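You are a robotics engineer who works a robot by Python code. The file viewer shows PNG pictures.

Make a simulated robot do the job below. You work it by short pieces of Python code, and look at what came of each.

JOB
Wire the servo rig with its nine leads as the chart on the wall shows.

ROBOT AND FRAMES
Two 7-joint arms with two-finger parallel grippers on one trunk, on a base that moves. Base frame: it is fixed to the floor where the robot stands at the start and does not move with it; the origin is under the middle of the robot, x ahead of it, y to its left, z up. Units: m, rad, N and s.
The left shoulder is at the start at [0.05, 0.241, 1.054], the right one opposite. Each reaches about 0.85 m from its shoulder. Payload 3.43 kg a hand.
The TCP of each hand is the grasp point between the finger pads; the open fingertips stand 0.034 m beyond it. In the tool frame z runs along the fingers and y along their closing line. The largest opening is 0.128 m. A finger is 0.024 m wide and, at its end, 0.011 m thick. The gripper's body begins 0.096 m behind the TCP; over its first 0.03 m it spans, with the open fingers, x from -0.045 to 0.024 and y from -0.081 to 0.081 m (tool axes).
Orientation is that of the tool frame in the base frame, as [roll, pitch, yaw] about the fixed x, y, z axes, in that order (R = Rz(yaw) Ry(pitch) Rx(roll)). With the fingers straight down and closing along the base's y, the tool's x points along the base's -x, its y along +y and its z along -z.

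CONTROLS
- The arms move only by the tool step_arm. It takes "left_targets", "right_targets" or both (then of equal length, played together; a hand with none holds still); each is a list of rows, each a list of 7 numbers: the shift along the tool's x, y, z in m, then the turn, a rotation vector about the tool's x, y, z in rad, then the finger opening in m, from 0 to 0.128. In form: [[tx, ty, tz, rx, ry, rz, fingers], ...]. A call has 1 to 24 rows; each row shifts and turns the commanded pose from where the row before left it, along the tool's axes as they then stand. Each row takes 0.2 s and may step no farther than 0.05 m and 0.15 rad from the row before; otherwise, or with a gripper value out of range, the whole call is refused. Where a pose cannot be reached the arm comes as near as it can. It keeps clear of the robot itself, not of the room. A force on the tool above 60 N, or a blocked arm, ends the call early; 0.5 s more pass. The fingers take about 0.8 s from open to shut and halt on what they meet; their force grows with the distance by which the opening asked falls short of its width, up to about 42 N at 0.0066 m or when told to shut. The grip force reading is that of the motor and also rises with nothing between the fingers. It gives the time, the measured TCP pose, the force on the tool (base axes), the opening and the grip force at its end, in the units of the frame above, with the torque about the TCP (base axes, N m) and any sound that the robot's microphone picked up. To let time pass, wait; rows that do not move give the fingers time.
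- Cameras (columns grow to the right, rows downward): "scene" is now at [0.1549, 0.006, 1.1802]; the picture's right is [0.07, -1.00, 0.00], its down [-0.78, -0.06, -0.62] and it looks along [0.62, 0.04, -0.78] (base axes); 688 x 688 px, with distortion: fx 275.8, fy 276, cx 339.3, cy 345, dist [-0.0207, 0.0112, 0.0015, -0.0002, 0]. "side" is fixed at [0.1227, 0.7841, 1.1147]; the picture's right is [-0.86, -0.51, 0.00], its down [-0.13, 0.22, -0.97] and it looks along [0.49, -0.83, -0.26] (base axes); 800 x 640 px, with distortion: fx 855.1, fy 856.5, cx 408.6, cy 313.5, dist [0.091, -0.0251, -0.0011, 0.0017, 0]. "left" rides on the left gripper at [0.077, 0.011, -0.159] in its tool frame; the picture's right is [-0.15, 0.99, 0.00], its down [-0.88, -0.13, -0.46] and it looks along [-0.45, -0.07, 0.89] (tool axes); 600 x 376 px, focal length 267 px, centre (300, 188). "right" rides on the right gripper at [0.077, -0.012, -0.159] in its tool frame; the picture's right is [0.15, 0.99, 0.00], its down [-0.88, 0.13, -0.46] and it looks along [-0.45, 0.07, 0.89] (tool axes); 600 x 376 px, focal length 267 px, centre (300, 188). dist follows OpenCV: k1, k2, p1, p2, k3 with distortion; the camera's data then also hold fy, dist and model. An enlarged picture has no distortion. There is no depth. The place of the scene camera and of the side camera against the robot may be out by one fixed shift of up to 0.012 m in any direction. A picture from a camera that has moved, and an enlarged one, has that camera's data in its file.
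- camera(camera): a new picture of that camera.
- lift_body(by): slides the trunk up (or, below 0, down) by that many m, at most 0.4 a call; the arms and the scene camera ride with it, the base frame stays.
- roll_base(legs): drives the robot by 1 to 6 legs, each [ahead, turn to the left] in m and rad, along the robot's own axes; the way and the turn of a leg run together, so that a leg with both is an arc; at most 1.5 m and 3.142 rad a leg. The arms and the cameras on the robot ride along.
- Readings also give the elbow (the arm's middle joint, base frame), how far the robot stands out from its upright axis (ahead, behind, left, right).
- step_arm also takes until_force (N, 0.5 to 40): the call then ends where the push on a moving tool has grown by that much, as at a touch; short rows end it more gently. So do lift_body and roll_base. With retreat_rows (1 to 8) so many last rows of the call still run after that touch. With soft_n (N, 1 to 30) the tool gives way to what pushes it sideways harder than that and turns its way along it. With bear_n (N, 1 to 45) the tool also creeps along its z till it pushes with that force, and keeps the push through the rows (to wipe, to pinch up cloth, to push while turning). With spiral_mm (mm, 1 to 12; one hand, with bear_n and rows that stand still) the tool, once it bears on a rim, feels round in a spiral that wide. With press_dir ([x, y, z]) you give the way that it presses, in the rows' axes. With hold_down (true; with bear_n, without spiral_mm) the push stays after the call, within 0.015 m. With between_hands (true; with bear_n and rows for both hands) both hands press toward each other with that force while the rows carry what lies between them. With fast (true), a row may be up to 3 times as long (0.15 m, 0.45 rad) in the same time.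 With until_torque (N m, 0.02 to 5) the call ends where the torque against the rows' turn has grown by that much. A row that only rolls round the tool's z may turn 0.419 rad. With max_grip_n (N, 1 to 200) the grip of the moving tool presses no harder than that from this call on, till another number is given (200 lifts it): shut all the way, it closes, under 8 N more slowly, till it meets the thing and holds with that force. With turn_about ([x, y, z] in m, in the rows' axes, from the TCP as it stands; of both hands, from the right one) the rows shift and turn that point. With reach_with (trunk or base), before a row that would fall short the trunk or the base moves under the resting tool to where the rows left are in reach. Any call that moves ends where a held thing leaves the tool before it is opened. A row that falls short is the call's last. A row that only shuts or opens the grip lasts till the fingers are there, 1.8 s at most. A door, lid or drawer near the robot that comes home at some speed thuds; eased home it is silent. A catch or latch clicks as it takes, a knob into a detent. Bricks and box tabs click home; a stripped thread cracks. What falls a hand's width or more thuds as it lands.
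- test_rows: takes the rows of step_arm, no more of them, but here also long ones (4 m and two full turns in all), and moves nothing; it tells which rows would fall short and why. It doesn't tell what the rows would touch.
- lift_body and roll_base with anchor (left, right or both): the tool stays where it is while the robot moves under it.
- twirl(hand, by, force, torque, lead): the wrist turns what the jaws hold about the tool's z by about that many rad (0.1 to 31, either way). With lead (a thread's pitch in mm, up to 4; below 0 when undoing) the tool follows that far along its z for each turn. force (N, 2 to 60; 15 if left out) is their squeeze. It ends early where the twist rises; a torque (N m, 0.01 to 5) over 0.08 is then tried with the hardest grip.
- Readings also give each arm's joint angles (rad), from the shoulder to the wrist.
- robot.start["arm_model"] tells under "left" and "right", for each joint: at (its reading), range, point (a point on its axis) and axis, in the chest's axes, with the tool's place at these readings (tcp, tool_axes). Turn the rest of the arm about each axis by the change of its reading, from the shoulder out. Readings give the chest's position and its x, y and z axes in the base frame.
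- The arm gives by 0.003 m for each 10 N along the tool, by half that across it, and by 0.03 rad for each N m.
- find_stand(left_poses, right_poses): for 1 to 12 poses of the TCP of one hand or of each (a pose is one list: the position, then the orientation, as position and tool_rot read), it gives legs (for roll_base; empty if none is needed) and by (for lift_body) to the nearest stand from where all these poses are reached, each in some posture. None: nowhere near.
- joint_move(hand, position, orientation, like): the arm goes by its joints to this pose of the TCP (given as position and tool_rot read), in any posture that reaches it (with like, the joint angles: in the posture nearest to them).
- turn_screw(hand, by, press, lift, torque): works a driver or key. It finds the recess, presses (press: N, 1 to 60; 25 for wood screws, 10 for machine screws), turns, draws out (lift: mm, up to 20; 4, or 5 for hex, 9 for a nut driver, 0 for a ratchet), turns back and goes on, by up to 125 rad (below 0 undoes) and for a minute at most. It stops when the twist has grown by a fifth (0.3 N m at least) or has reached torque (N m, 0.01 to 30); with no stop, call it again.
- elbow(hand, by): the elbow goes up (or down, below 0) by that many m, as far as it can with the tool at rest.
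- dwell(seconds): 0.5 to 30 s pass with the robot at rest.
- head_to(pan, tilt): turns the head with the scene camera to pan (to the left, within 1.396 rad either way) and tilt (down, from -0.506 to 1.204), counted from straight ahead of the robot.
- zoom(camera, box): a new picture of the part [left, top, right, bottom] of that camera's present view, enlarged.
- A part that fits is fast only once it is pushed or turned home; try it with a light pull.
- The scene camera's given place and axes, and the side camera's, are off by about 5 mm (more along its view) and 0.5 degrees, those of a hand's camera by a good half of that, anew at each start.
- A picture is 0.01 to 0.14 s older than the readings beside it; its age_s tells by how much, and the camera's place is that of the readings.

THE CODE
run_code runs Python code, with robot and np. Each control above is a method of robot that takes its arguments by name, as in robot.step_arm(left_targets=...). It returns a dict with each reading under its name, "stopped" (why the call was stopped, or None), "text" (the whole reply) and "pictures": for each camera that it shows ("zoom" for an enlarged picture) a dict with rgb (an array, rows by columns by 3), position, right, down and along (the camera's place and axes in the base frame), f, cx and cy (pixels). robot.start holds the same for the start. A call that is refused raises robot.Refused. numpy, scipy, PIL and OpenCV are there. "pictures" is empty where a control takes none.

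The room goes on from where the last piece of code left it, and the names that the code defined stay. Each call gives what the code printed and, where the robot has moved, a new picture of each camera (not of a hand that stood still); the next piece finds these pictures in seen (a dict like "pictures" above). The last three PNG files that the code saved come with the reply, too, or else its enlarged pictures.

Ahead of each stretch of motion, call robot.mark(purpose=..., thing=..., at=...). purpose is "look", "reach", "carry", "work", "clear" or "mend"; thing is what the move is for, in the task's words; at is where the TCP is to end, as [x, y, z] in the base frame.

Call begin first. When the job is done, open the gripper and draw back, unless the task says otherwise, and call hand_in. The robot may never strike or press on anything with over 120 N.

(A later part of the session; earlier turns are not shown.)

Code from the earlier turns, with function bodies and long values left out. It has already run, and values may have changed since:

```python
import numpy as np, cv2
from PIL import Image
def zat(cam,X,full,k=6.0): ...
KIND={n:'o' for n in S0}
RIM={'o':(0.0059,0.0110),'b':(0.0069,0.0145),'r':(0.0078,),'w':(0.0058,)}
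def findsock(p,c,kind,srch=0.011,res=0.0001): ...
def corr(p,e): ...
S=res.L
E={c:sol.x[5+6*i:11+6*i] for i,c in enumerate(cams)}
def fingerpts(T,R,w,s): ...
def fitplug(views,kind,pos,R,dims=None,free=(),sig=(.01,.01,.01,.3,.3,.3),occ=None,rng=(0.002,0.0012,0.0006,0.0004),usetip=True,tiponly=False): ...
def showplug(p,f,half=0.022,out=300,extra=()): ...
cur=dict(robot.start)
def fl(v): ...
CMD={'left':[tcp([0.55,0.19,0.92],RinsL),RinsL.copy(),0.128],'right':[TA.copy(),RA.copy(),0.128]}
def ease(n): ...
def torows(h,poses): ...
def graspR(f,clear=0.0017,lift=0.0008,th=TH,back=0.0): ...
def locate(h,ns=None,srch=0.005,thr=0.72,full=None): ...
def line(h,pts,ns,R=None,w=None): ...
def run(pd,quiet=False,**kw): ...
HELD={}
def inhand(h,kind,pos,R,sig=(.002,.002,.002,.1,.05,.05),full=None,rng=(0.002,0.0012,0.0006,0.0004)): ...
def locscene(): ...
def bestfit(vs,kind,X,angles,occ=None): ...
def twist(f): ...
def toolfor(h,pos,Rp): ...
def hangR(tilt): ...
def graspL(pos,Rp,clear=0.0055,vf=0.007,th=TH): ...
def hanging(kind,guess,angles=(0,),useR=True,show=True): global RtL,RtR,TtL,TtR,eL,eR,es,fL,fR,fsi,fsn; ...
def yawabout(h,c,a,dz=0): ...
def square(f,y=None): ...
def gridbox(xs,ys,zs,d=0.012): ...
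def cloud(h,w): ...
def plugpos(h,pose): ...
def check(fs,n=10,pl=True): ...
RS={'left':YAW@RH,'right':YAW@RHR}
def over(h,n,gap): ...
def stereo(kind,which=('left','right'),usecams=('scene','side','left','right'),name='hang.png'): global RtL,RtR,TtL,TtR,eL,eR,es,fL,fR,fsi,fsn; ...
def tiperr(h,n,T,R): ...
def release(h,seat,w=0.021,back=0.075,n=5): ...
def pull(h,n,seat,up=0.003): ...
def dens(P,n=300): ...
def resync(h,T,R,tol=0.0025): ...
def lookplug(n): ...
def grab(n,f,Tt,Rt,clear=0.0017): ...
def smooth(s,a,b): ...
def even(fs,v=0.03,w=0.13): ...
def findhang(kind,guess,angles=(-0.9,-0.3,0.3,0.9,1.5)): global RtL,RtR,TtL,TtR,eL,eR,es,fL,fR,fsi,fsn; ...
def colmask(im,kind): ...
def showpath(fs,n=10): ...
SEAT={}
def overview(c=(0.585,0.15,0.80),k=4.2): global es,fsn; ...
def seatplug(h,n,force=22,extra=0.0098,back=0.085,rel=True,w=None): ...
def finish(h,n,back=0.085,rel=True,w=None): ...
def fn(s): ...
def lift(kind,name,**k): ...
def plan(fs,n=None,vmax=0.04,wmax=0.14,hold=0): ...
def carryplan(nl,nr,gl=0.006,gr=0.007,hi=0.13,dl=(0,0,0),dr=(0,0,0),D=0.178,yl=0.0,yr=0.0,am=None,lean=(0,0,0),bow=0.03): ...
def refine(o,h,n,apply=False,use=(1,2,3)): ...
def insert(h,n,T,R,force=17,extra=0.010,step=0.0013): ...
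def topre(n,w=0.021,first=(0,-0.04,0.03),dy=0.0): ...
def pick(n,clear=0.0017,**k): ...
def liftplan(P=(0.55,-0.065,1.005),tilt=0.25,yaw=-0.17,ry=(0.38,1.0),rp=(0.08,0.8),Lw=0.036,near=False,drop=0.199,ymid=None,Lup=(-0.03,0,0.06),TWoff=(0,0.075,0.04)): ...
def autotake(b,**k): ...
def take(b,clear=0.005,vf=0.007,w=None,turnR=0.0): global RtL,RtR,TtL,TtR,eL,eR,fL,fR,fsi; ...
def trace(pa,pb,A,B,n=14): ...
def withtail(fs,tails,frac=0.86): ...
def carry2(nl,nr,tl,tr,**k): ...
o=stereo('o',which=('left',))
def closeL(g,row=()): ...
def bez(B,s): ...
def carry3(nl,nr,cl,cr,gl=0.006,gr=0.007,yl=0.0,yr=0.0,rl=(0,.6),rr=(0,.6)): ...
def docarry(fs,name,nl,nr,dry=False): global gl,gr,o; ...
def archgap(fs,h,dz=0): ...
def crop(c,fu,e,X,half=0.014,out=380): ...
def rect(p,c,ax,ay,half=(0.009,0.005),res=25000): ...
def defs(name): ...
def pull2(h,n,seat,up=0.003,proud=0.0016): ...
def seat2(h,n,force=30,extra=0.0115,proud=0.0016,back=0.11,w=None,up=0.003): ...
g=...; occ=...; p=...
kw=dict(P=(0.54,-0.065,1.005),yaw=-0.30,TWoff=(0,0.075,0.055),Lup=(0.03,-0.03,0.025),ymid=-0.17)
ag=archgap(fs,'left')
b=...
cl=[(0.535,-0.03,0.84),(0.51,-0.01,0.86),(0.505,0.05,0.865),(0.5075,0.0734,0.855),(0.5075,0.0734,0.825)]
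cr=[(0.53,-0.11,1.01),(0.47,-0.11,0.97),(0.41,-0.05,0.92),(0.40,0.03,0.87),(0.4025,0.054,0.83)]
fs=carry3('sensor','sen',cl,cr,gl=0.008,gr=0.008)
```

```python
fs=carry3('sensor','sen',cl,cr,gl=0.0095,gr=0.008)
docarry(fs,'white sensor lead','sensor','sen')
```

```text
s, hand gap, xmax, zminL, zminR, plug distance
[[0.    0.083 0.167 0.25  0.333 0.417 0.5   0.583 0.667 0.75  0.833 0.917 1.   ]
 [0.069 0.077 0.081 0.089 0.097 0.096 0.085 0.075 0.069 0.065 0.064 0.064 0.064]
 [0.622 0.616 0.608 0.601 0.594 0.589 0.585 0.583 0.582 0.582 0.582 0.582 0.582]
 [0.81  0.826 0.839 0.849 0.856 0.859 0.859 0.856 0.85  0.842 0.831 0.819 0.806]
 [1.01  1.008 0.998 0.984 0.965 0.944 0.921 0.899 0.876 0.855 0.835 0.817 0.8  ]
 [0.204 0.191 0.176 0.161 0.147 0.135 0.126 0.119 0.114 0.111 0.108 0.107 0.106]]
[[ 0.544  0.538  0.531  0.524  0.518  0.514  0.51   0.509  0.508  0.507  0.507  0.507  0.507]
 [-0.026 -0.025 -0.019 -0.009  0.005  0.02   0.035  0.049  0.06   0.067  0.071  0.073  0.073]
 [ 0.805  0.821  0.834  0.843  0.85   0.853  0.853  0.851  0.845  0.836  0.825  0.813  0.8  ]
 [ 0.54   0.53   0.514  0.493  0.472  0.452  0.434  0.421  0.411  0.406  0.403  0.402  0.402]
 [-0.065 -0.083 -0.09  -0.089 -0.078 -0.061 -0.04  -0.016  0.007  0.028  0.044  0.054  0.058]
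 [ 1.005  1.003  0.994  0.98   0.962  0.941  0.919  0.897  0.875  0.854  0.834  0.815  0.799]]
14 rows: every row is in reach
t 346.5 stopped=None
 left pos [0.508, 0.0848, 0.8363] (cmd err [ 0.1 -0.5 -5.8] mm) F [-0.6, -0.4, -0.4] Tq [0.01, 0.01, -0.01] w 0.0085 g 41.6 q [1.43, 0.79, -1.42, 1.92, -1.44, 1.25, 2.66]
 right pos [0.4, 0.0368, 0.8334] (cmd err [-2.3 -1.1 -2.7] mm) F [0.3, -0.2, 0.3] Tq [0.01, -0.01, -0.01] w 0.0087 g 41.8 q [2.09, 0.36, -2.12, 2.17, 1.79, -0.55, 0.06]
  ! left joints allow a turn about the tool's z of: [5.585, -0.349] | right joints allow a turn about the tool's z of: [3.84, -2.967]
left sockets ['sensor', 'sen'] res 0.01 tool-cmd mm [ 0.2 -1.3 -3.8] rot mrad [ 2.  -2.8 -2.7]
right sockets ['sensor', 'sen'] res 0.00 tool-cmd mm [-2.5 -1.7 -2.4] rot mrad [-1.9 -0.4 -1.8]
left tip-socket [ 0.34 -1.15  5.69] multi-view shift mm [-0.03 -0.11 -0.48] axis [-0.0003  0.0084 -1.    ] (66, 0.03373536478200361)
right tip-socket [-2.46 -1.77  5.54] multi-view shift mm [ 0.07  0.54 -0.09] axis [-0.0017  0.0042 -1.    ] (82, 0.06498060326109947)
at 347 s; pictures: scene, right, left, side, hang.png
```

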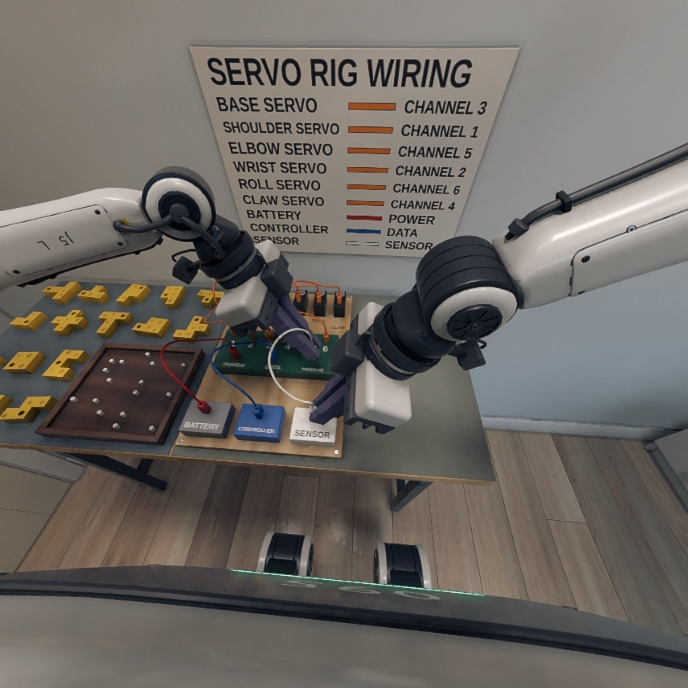

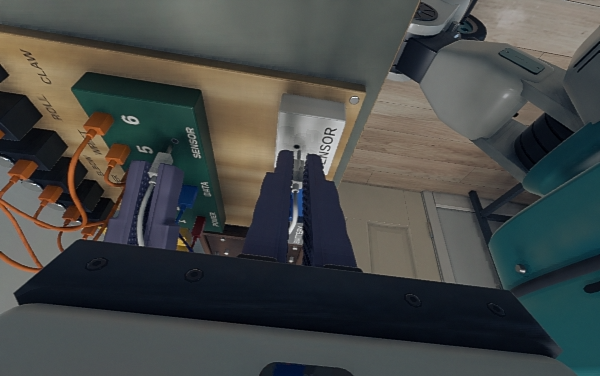

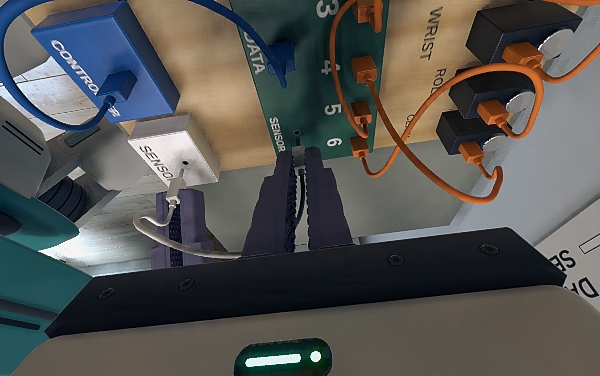

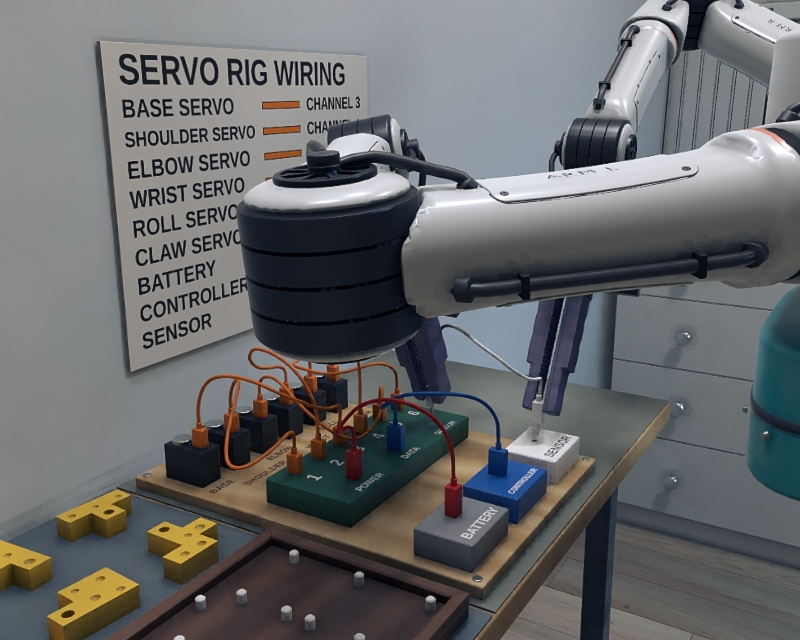

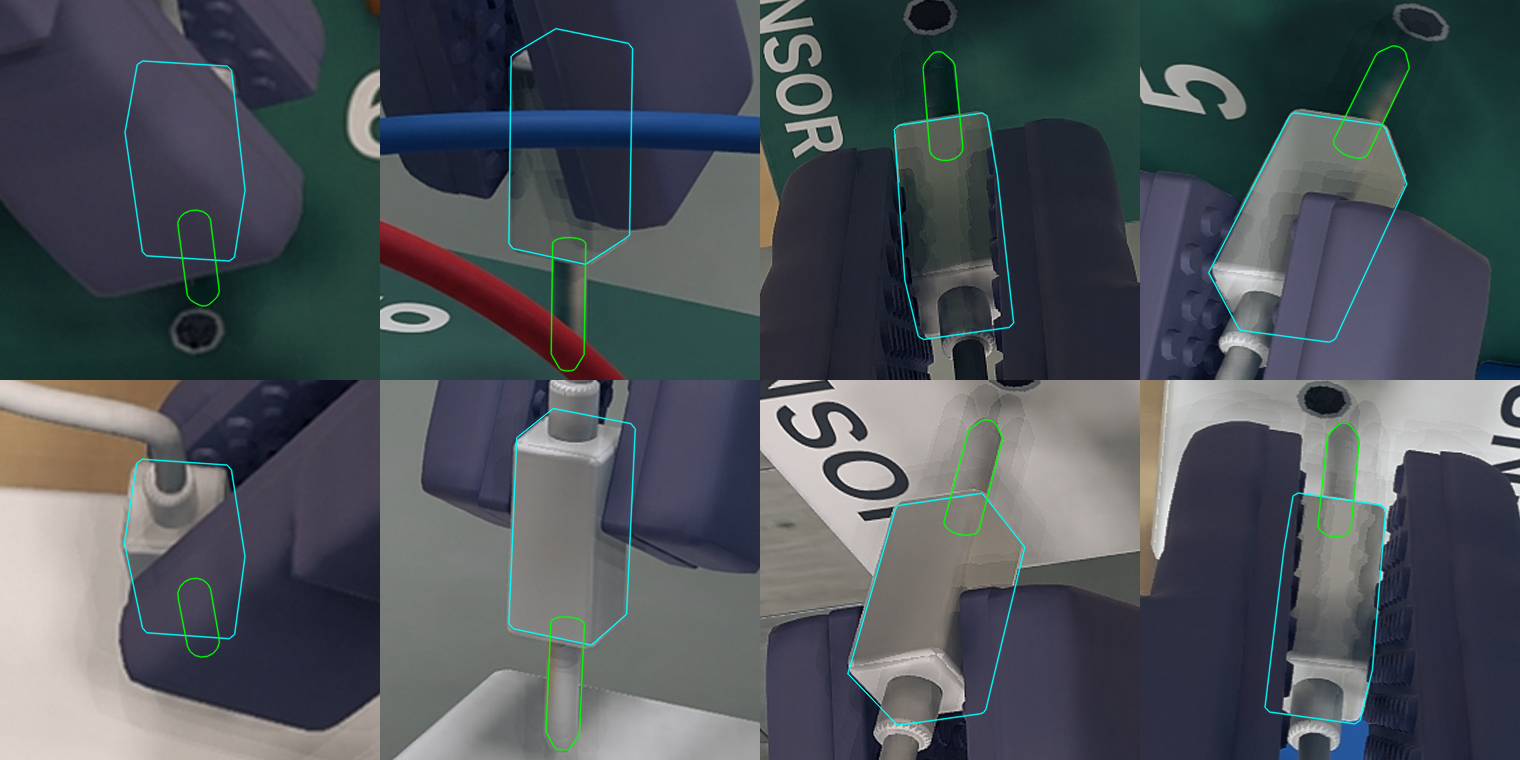

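```python
refine(o,'left','sensor',apply=True); refine(o,'right','sen',apply=True)
ok=seat2('left','sensor',force=24,extra=0.009,proud=0.0012,back=0.13,w=0.018); print(ok)
pa,pb=overview((0.46,0.11,0.80))
```

```text
left tip-socket [ 0.34 -1.15  5.69] multi-view shift mm [-0.03 -0.11 -0.48] axis [-0.0003  0.0084 -1.    ] (66, 0.03373536478200361)
right tip-socket [-2.46 -1.77  5.54] multi-view shift mm [ 0.07  0.54 -0.09] axis [-0.0017  0.0042 -1.    ] (82, 0.06498060326109947)
left sockets ['sensor', 'sen'] res 0.01 tool-cmd mm [ 0.2 -1.3 -3.8] rot mrad [ 2.  -2.8 -2.7]
before [ 0.3496 -1.2577  5.2095]
t 351.1 stopped=None
 left pos [0.5084, 0.0862, 0.8176] (cmd err [ 0.9 -0.3  3.7] mm) F [-2.6, 3.0, 17.7] Tq [-0.01, 0.07, -0.01] w 0.0085 g 42.1 q [1.39, 0.8, -1.43, 1.92, -1.48, 1.21, 2.64]
 right pos [0.4004, 0.0356, 0.8359] (cmd err [-1.9 -2.3 -0.2] mm) F [0.1, 0.3, 0.1] Tq [0.03, -0.01, 0.02] w 0.0087 g 41.9 q [2.09, 0.36, -2.12, 2.17, 1.79, -0.55, 0.05]
  ! left joints allow a turn about the tool's z of: [5.585, -0.349] | heard: snap
left sockets ['sen'] res 0.00 tool-cmd mm [-0.3 -1.4  4.2] rot mrad [-2.8 -6.8 -3.7]
pressed [ -0.3312  -0.4359 -14.9143] snap True
t 352.4 stopped=None
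 left pos [0.5086, 0.086, 0.8177] (cmd err [ 1.1 -0.5 -7.4] mm) F [1.6, -1.0, -1.9] Tq [-0.01, -0.06, 0.02] w 0.0085 g 42.0 q [1.39, 0.8, -1.43, 1.92, -1.48, 1.22, 2.64]
 right pos [0.4021, 0.036, 0.8349] (cmd err [-0.2 -1.9 -1.2] mm) F [1.3, 0.1, 0.0] Tq [0.0, -0.02, 0.0] w 0.0087 g 42.1 q [2.09, 0.36, -2.12, 2.17, 1.8, -0.55, 0.05]
  ! left_mean force: [0.91, -1.0, -2.09] | right_mean force: [-0.37, -0.22, -0.15] | left joints allow a turn about the tool's z of: [5.585, -0.349]
left sockets ['sen'] res 0.00 tool-cmd mm [ 0.3 -1.2 -6.1] rot mrad [ 2.3 -2.9 -3. ]
after pull tip-socket [  0.0946   0.0955 -14.1566]
True
at 354 s; pictures: scene, left, side, hang.png
```

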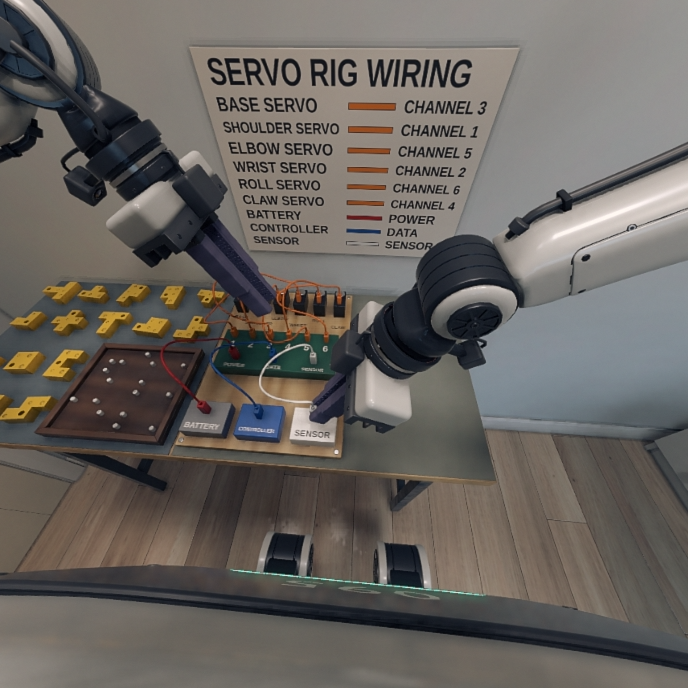

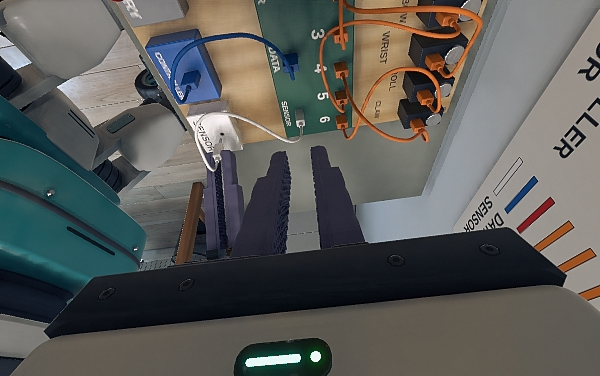

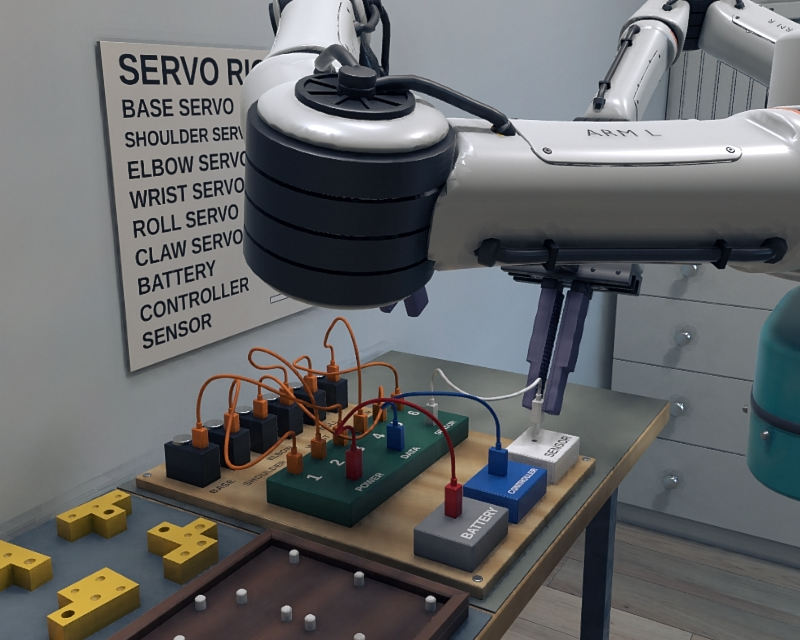

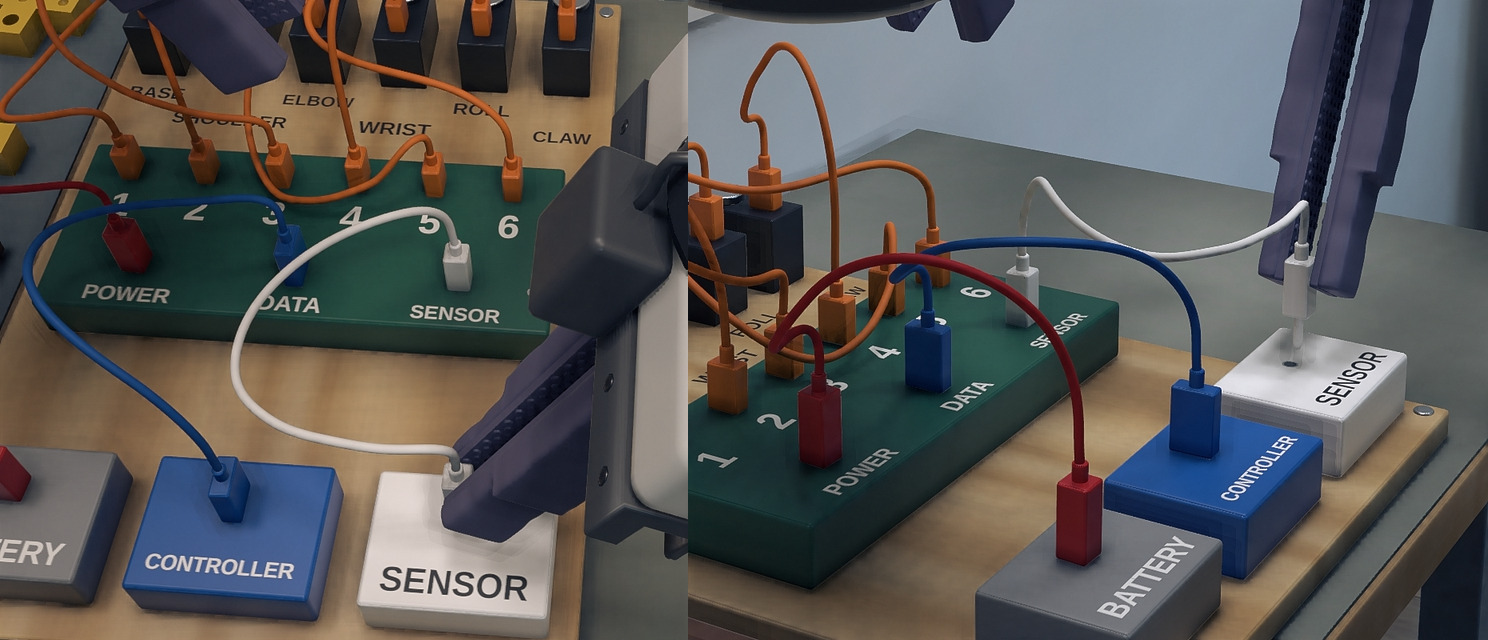

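```python
o=stereo('w',which=('right',))
g=refine(o,'right','sen'); g2=refine(o,'right','sen',use=(1,3))
pos,Rp,vs,occ=o['right']
Image.fromarray(np.vstack([np.hstack([showplug(p,dict(HELD['right'],pos=pos,R=Rp),0.027,500) for p in vs[1:]]),np.hstack([showplug(p,g,0.027,500) for p in vs[1:]])])).save('hang.png')
for p in vs[1:]:
    Xc,s=findsock(p,S['sen'],'w',0.003); print(((Xc-S['sen'])*1000).round(2),round(s,2))
```

```text
left sockets ['sen'] res 0.00 tool-cmd mm [-0.2 -1.4 -3.9] rot mrad [ 0.7 -2.8 -2.1]
right sockets ['sen'] res 0.00 tool-cmd mm [-1.8 -1.3 -2.3] rot mrad [-1.9  0.5  0.5]
right tip-socket [-1.76 -0.83  5.57] multi-view shift mm [-0.15 -0.86  0.4 ] axis [-0.0014 -0.0006 -1.    ] (69, 0.052027470822261855)
right tip-socket [-1.76 -0.83  5.57] multi-view shift mm [-0.24 -0.46  0.2 ] axis [-0.0006  0.0077 -1.    ] (42, 0.03725441949653125)
[-0.08  0.25  0.  ] 0.85
[ 0.01 -0.01  0.  ] 0.78
[0. 0. 0.] 0.86
at 354 s; pictures: hang.png
```

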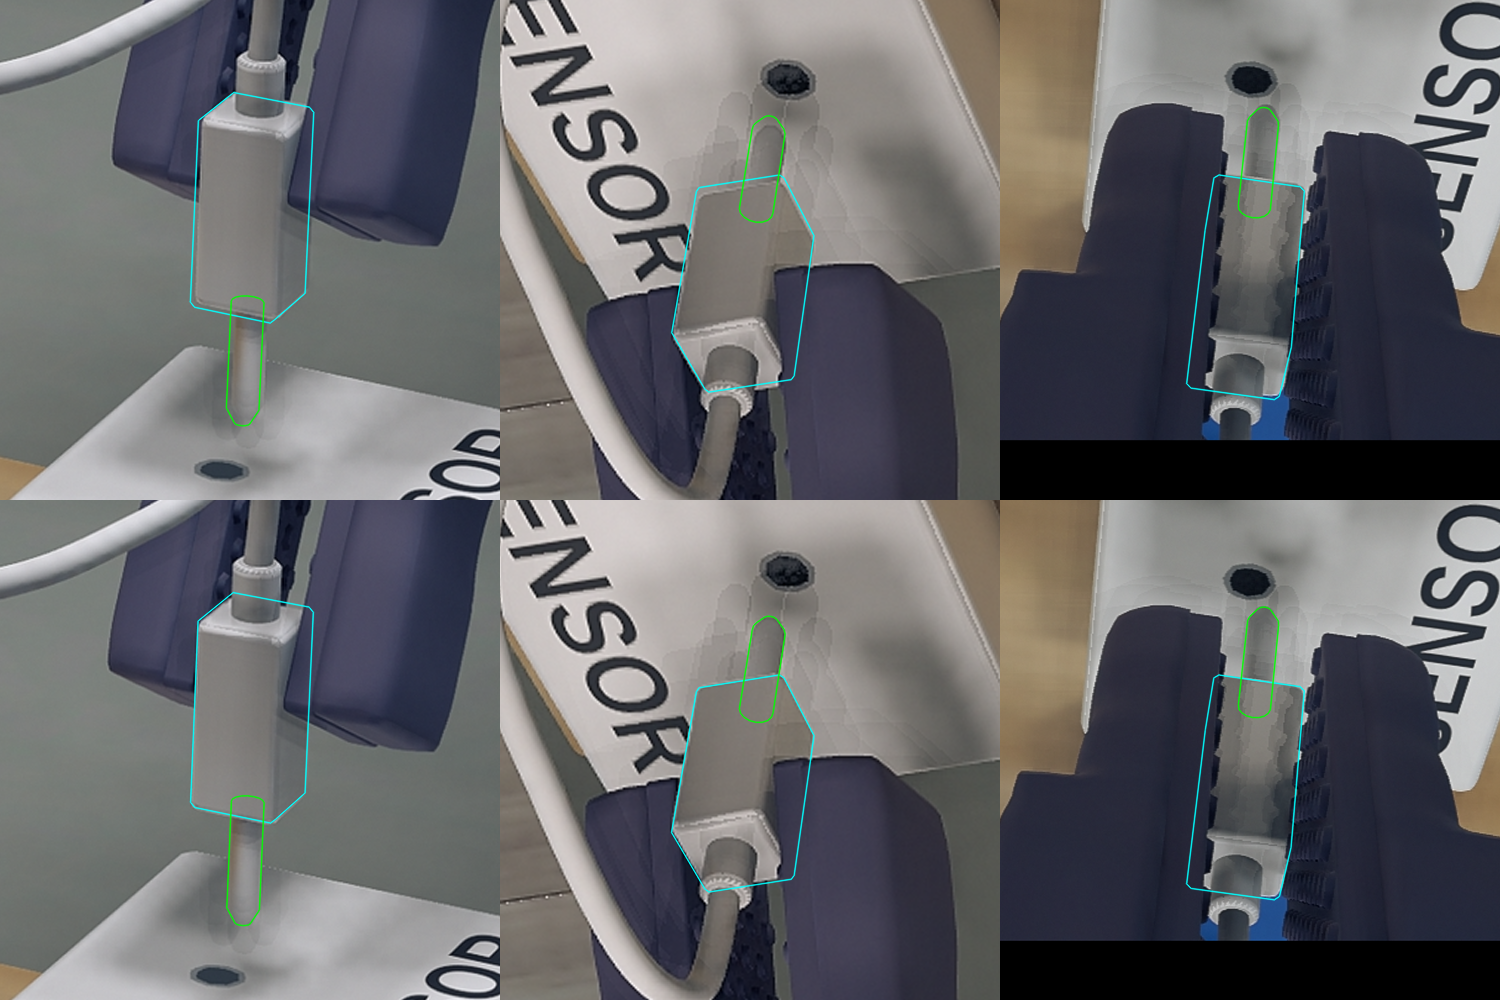

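```python
refine(o,'right','sen',apply=True)
h,n='right','sen'
_,_,T,R=locate(h); print('before',tiperr(h,n,T,R)*1000)
r,seat=insert(h,n,T,R,force=24,extra=0.0098); SEAT[h]=seat; print(r['stopped'])
def sideheight(n,k,Rp):
    fsi=robot.camera(camera='side')['pictures']['side']; p=corr(zat('side',S[n]+[0,0,.01],corr(fsi,E['side'])),E['side'])
    occ=[fingerpts(np.array(cur[h+'_position']) if h+'_position' in cur else CMD[h][0],CMD[h][1],cur[h+'_grip_width']+.0012,s) for h in('left','right') for s in(-1,1)]
    g=fitplug([p],k,S[n],Rp,sig=(.003,.0002,.0002,.02,.01,.01),usetip=False,rng=(.0015,.001,.0006,.0004))
    return g,p
g,p=sideheight('sen','w',RS['right']); print((g['pos']-S['sen'])*1000,g['q'])
Image.fromarray(showplug(p,dict(g,pos=S['sen'],R=RS['right']),0.022,600)).save('hang.png')
```

```text
right tip-socket [-1.76 -0.83  5.57] multi-view shift mm [-0.15 -0.86  0.4 ] axis [-0.0014 -0.0006 -1.    ] (69, 0.052027470822261855)
right sockets ['sen'] res 0.00 tool-cmd mm [-1.8 -1.3 -2.3] rot mrad [-1.9  0.5  0.5]
before [-1.9031 -1.6966  5.9654]
t 359.9 stopped=stopped in row 23 (right hand): the force on the tool changed by as much as was asked; the commanded pose now lies on the row's line, as far along as the tool got
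 left pos [0.5074, 0.1442, 0.9418] (cmd err [-0.1  0.1 -4.2] mm) F [0.1, 0.0, 0.5] Tq [0.0, 0.0, 0.02] w 0.0177 g 0.1 q [1.58, 0.92, -1.27, 1.88, -1.22, 1.48, 2.58]
 right pos [0.4043, 0.0373, 0.8144] (cmd err [ 0.1 -2.3  8. ] mm) F [0.2, 1.1, 0.2] Tq [0.01, 0.05, 0.0] w 0.0087 g 42.0 q [2.06, 0.33, -2.17, 2.16, 1.71, -0.49, 0.1]
  ! right joints allow a turn about the tool's z of: [3.84, -3.142] | heard: snap | stopped in row 23 (right hand): the force on the tool changed by as much as was asked; the commanded pose now lies on the row's line, as far along as the tool got
stopped in row 23 (right hand): the force on the tool changed by as much as was asked; the commanded pose now lies on the row's line, as far along as the tool got
[ 0.0497  0.0096 -0.1947] (73, 0.04520944547162132)
at 360 s; pictures: scene, right, side, hang.png
```

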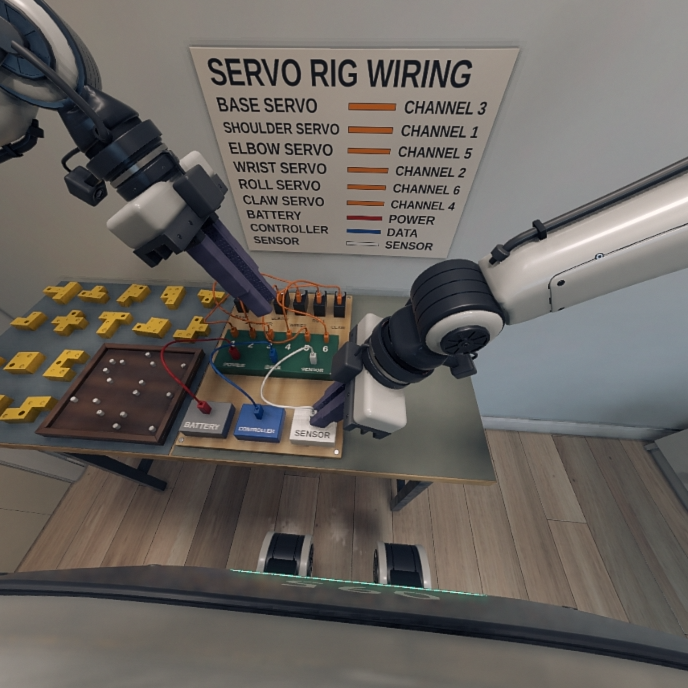

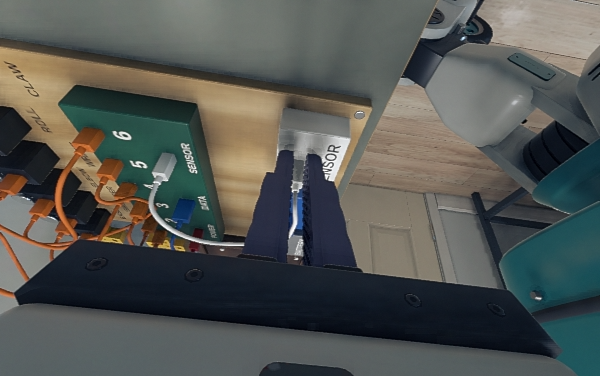

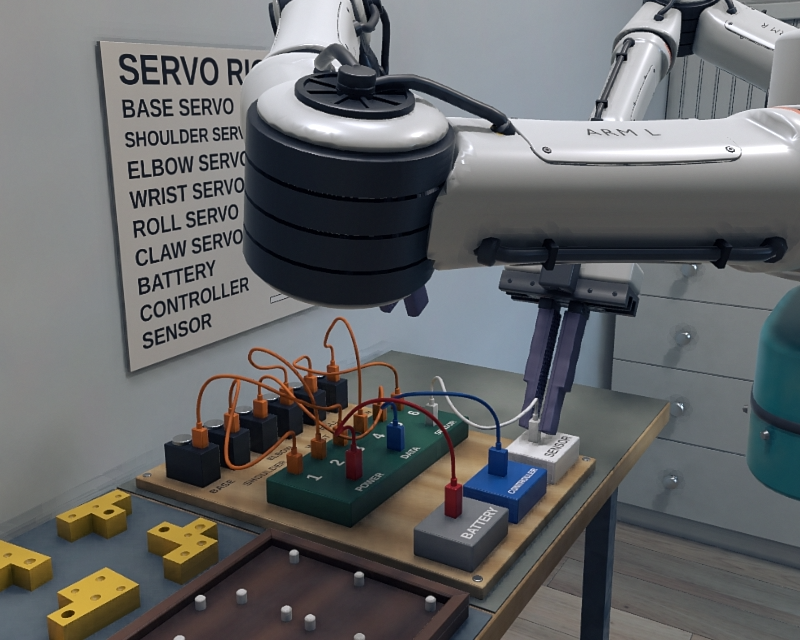

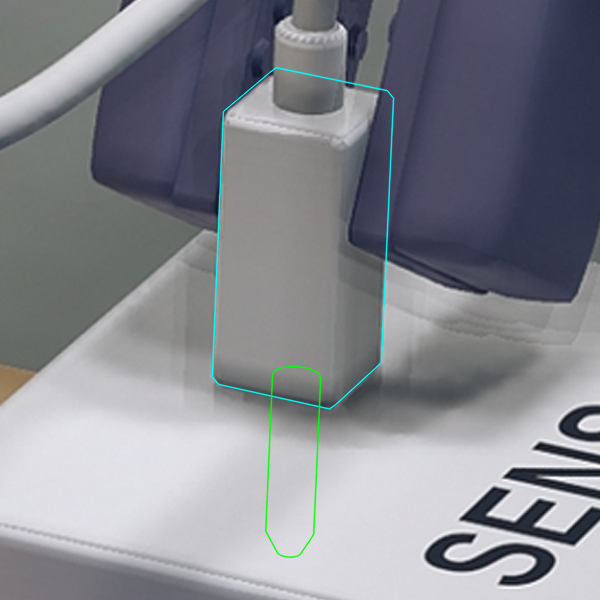

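```python
h='right'; CMD[h][0]=SEAT[h].copy()
robot.mark(purpose='work',thing='light pull on the plug in the SENSOR box',at=fl(SEAT[h]+[0,0,0.002]))
ps=line(h,[SEAT[h]+[0,0,0.002]],[4]); r=run({h:ps+[ps[-1]]*2})
g,p=sideheight('sen','w',RS['right']); dz=(g['pos']-S['sen'])[2]; print('height mm',dz*1000,g['q'])
if dz<0.0005:
    T=SEAT[h]+[0,0,0.0005]; R=CMD[h][1]; TL0,RL0,wl=CMD['left']
    BR=[T,T-R[:,2]*0.07,T-R[:,2]*0.14,T-R[:,2]*0.19+[0,-0.04,0.0]]; BL=[TL0,TL0-RL0[:,2]*0.04,TL0+[-0.03,0.10,0.07]]
    ss=ease(9)
    pr=[(T,R,0.018)]*3+[(bez(BR,s),R,0.018+0.022*smooth(s,0.6,1)) for s in ss]
    pl=[(TL0,RL0,wl)]*3+[(bez(BL,s),RL0,wl+(0.04-wl)*smooth(s,0.2,1)) for s in ss]
    t=robot.test_rows(left_targets=torows('left',pl),right_targets=torows('right',pr)); print(t['text'])
    if 'every row' in t['text']:
        robot.mark(purpose='clear',thing='wired servo rig',at=fl(pr[-1][0]))
        r=run({'left':pl,'right':pr})
        pa,pb=overview((0.53,0.15,0.79),k=3.2)
```

```text
t 361.2 stopped=None
 left pos [0.5075, 0.144, 0.9416] (cmd err [ 0.  -0.1 -4.4] mm) F [-0.9, -1.2, -0.2] Tq [0.01, 0.03, 0.02] w 0.0177 g 0.0 q [1.58, 0.92, -1.27, 1.88, -1.22, 1.48, 2.58]
 right pos [0.4043, 0.0373, 0.8144] (cmd err [ 0.1 -2.3 -3.8] mm) F [-0.2, 0.9, -3.6] Tq [-0.04, 0.02, 0.0] w 0.0087 g 42.0 q [2.06, 0.33, -2.17, 2.16, 1.71, -0.49, 0.1]
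  ! left_mean force: [0.18, 0.2, -0.07] | right_mean force: [-0.2, 0.31, -3.68] | right joints allow a turn about the tool's z of: [3.84, -3.142]
height mm -0.21592249982216316 (75, 0.04195287641352889)
every row is in reach
t 364.6 stopped=None
 left pos [0.478, 0.2436, 1.0116] (cmd err [ 0.5 -0.5 -4.4] mm) F [-0.3, -0.1, 1.0] Tq [0.02, -0.02, -0.03] w 0.0397 g 0.1 q [1.68, 1.14, -1.15, 1.85, -1.04, 1.71, 2.43]
 right pos [0.4022, -0.0906, 0.982] (cmd err [-2.1 -1.5 -2.7] mm) F [-0.1, 1.0, 0.2] Tq [0.04, -0.01, -0.02] w 0.0404 g 0.0 q [2.32, 0.93, -1.9, 2.22, 2.27, -1.08, -0.4]
  ! left joints allow a turn about the tool's z of: [5.585, -0.524] | right joints allow a turn about the tool's z of: [3.84, -2.793]
at 365 s; pictures: scene, right, left, side, hang.png
```

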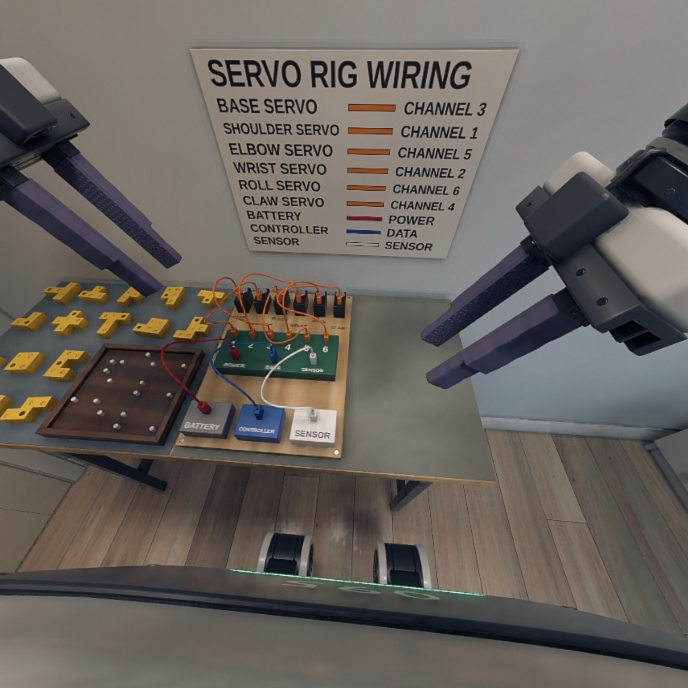

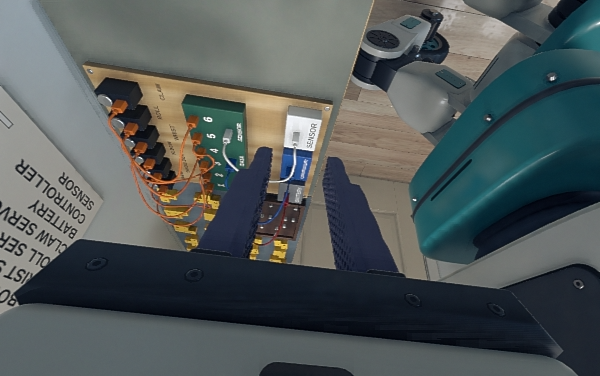

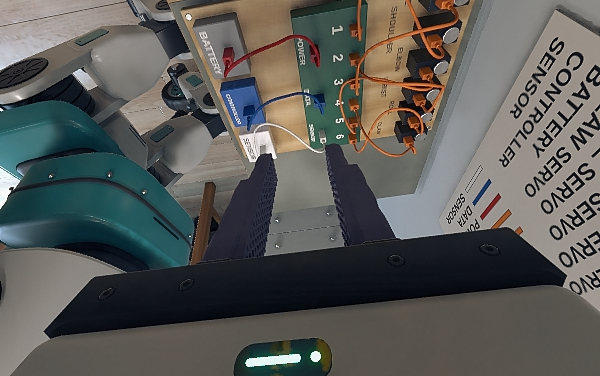

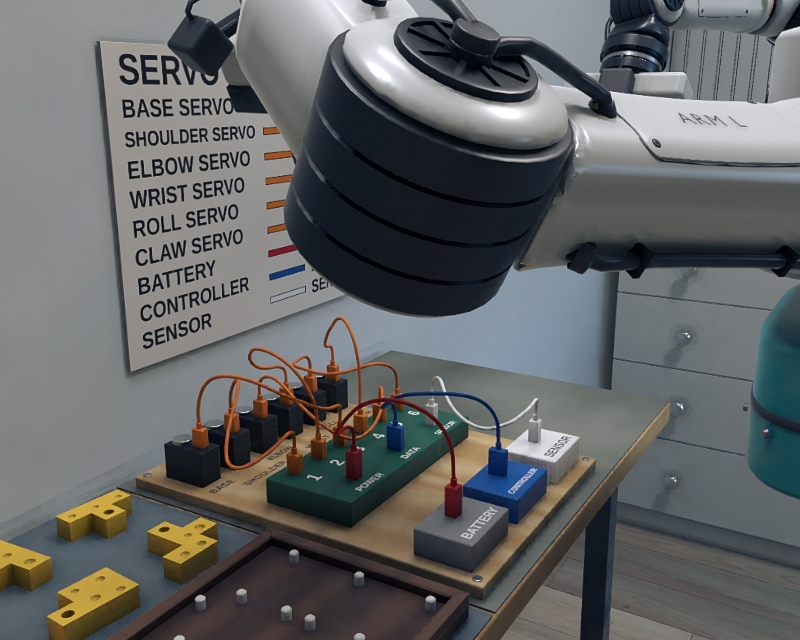

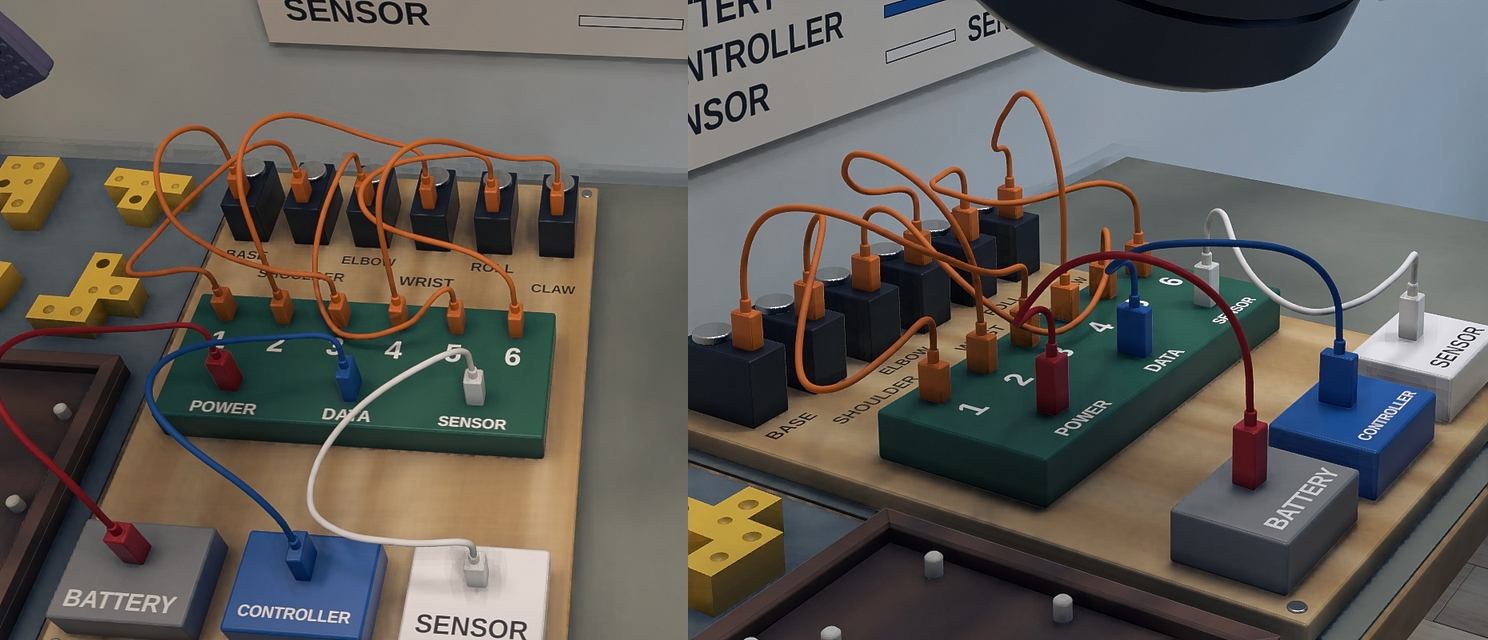

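```python
fsi=robot.camera(camera='side')['pictures']['side']; tiles=[]
for n in S:
    k=KIND[n]; p=corr(zat('side',S[n]+[0,0,.01],corr(fsi,E['side'])),E['side'])
    g=fitplug([p],k,S[n],RS['left'],sig=(.003,.0002,.0002,.05,.01,.01),usetip=False,rng=(.0015,.001,.0006,.0004))
    print(n,'height over socket face mm %.2f'%((g['pos']-S[n])[2]*1000),g['q'])
    im=showplug(p,dict(g,pos=S[n],R=RS['left']),0.02,250); im=np.clip(im*1.3,0,255).astype(np.uint8)
    cv2.putText(im,n,(5,20),cv2.FONT_HERSHEY_SIMPLEX,0.7,(255,255,0),2); tiles.append(im)
Image.fromarray(np.vstack([np.hstack(tiles[i:i+6]) for i in (0,6,12)])).save('hang.png')
c1=robot.zoom(camera='scene',box=[185,35,525,375])['pictures']['zoom']['rgb']
c2=robot.zoom(camera='scene',box=[200,250,360,410])['pictures']['zoom']['rgb']
Image.fromarray(np.hstack([c1,c2])).save('tips.png')
s0=robot.start['pictures']['side']['rgb']
Image.fromarray(np.hstack([s0[320:],fsi['rgb'][320:]])).save('cmp.png')
```

```text
base height over socket face mm 0.04 (68, 0.04661316053306701)
shoulder height over socket face mm -0.17 (69, 0.051377979025482835)
elbow height over socket face mm -0.21 (70, 0.045941335991514155)
wrist height over socket face mm -0.39 (53, 0.06735887692286206)
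roll height over socket face mm -0.23 (61, 0.06475455861344884)
claw height over socket face mm -0.29 (60, 0.052095030904431336)
1 height over socket face mm -0.26 (70, 0.04065185137849433)
2 height over socket face mm -0.06 (69, 0.04358081437951495)
3 height over socket face mm -0.15 (56, 0.058993185082719765)
4 height over socket face mm 0.42 (62, 0.039877702849341945)
5 height over socket face mm -0.03 (62, 0.033475798563147766)
6 height over socket face mm -0.15 (49, 0.03536937272975948)
power height over socket face mm 0.03 (100, 0.03100702189310515)
data height over socket face mm -0.28 (89, 0.03914874361652362)
sensor height over socket face mm -0.21 (77, 0.030854783327794035)
batt height over socket face mm -0.08 (102, 0.03201376812033305)
ctl height over socket face mm -0.09 (91, 0.062310027228811224)
sen height over socket face mm -0.36 (89, 0.03435246866879841)
at 365 s; pictures: hang.png, tips.png, cmp.png
```

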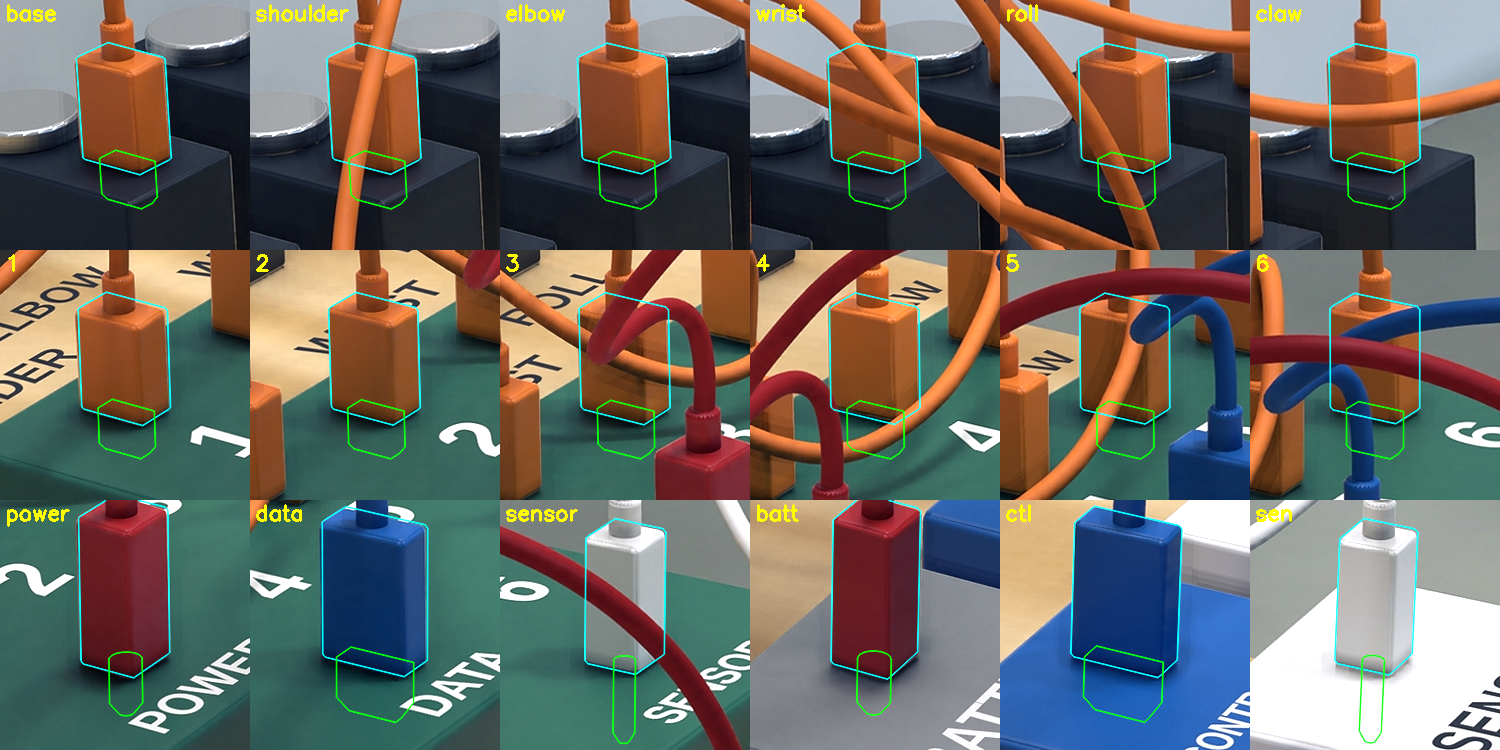

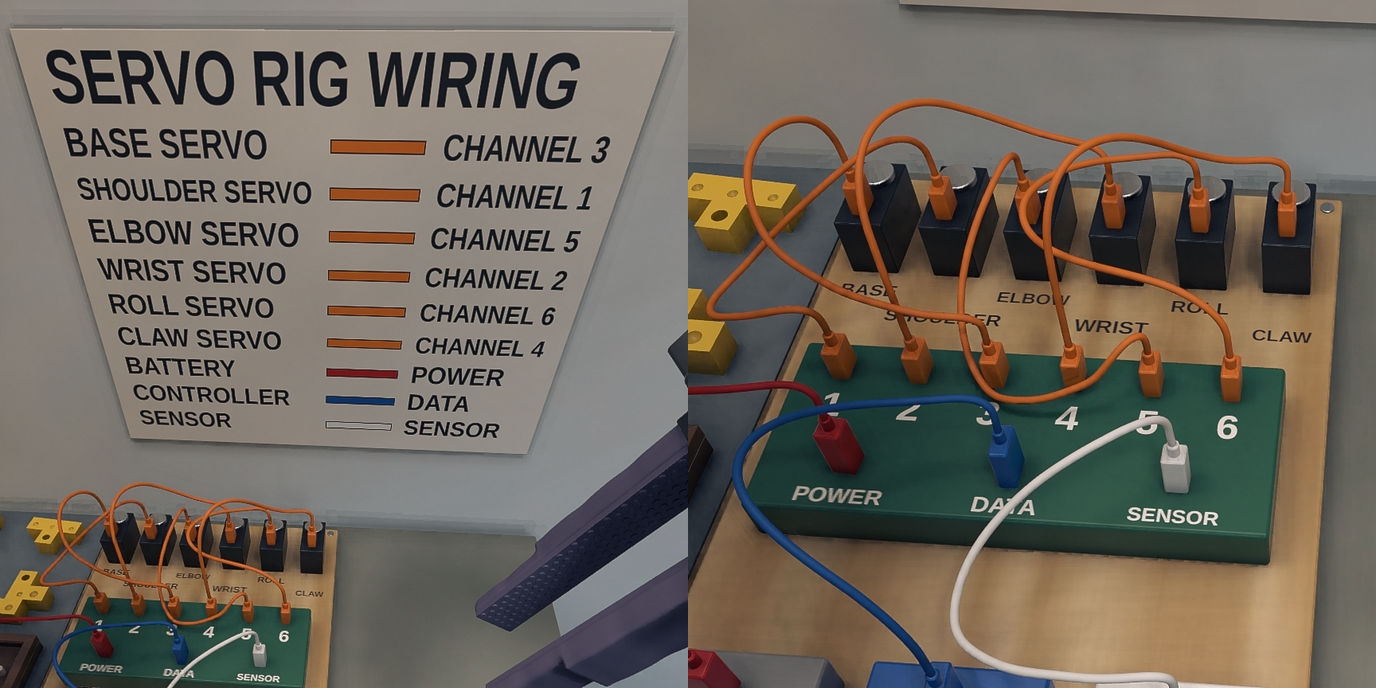

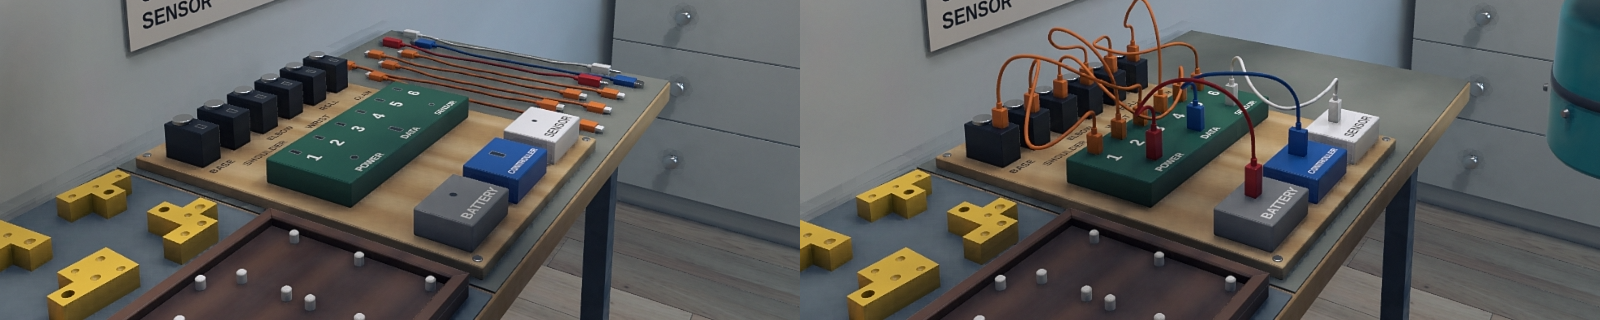

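Request:
hand_in()

```text
Handed in.
```

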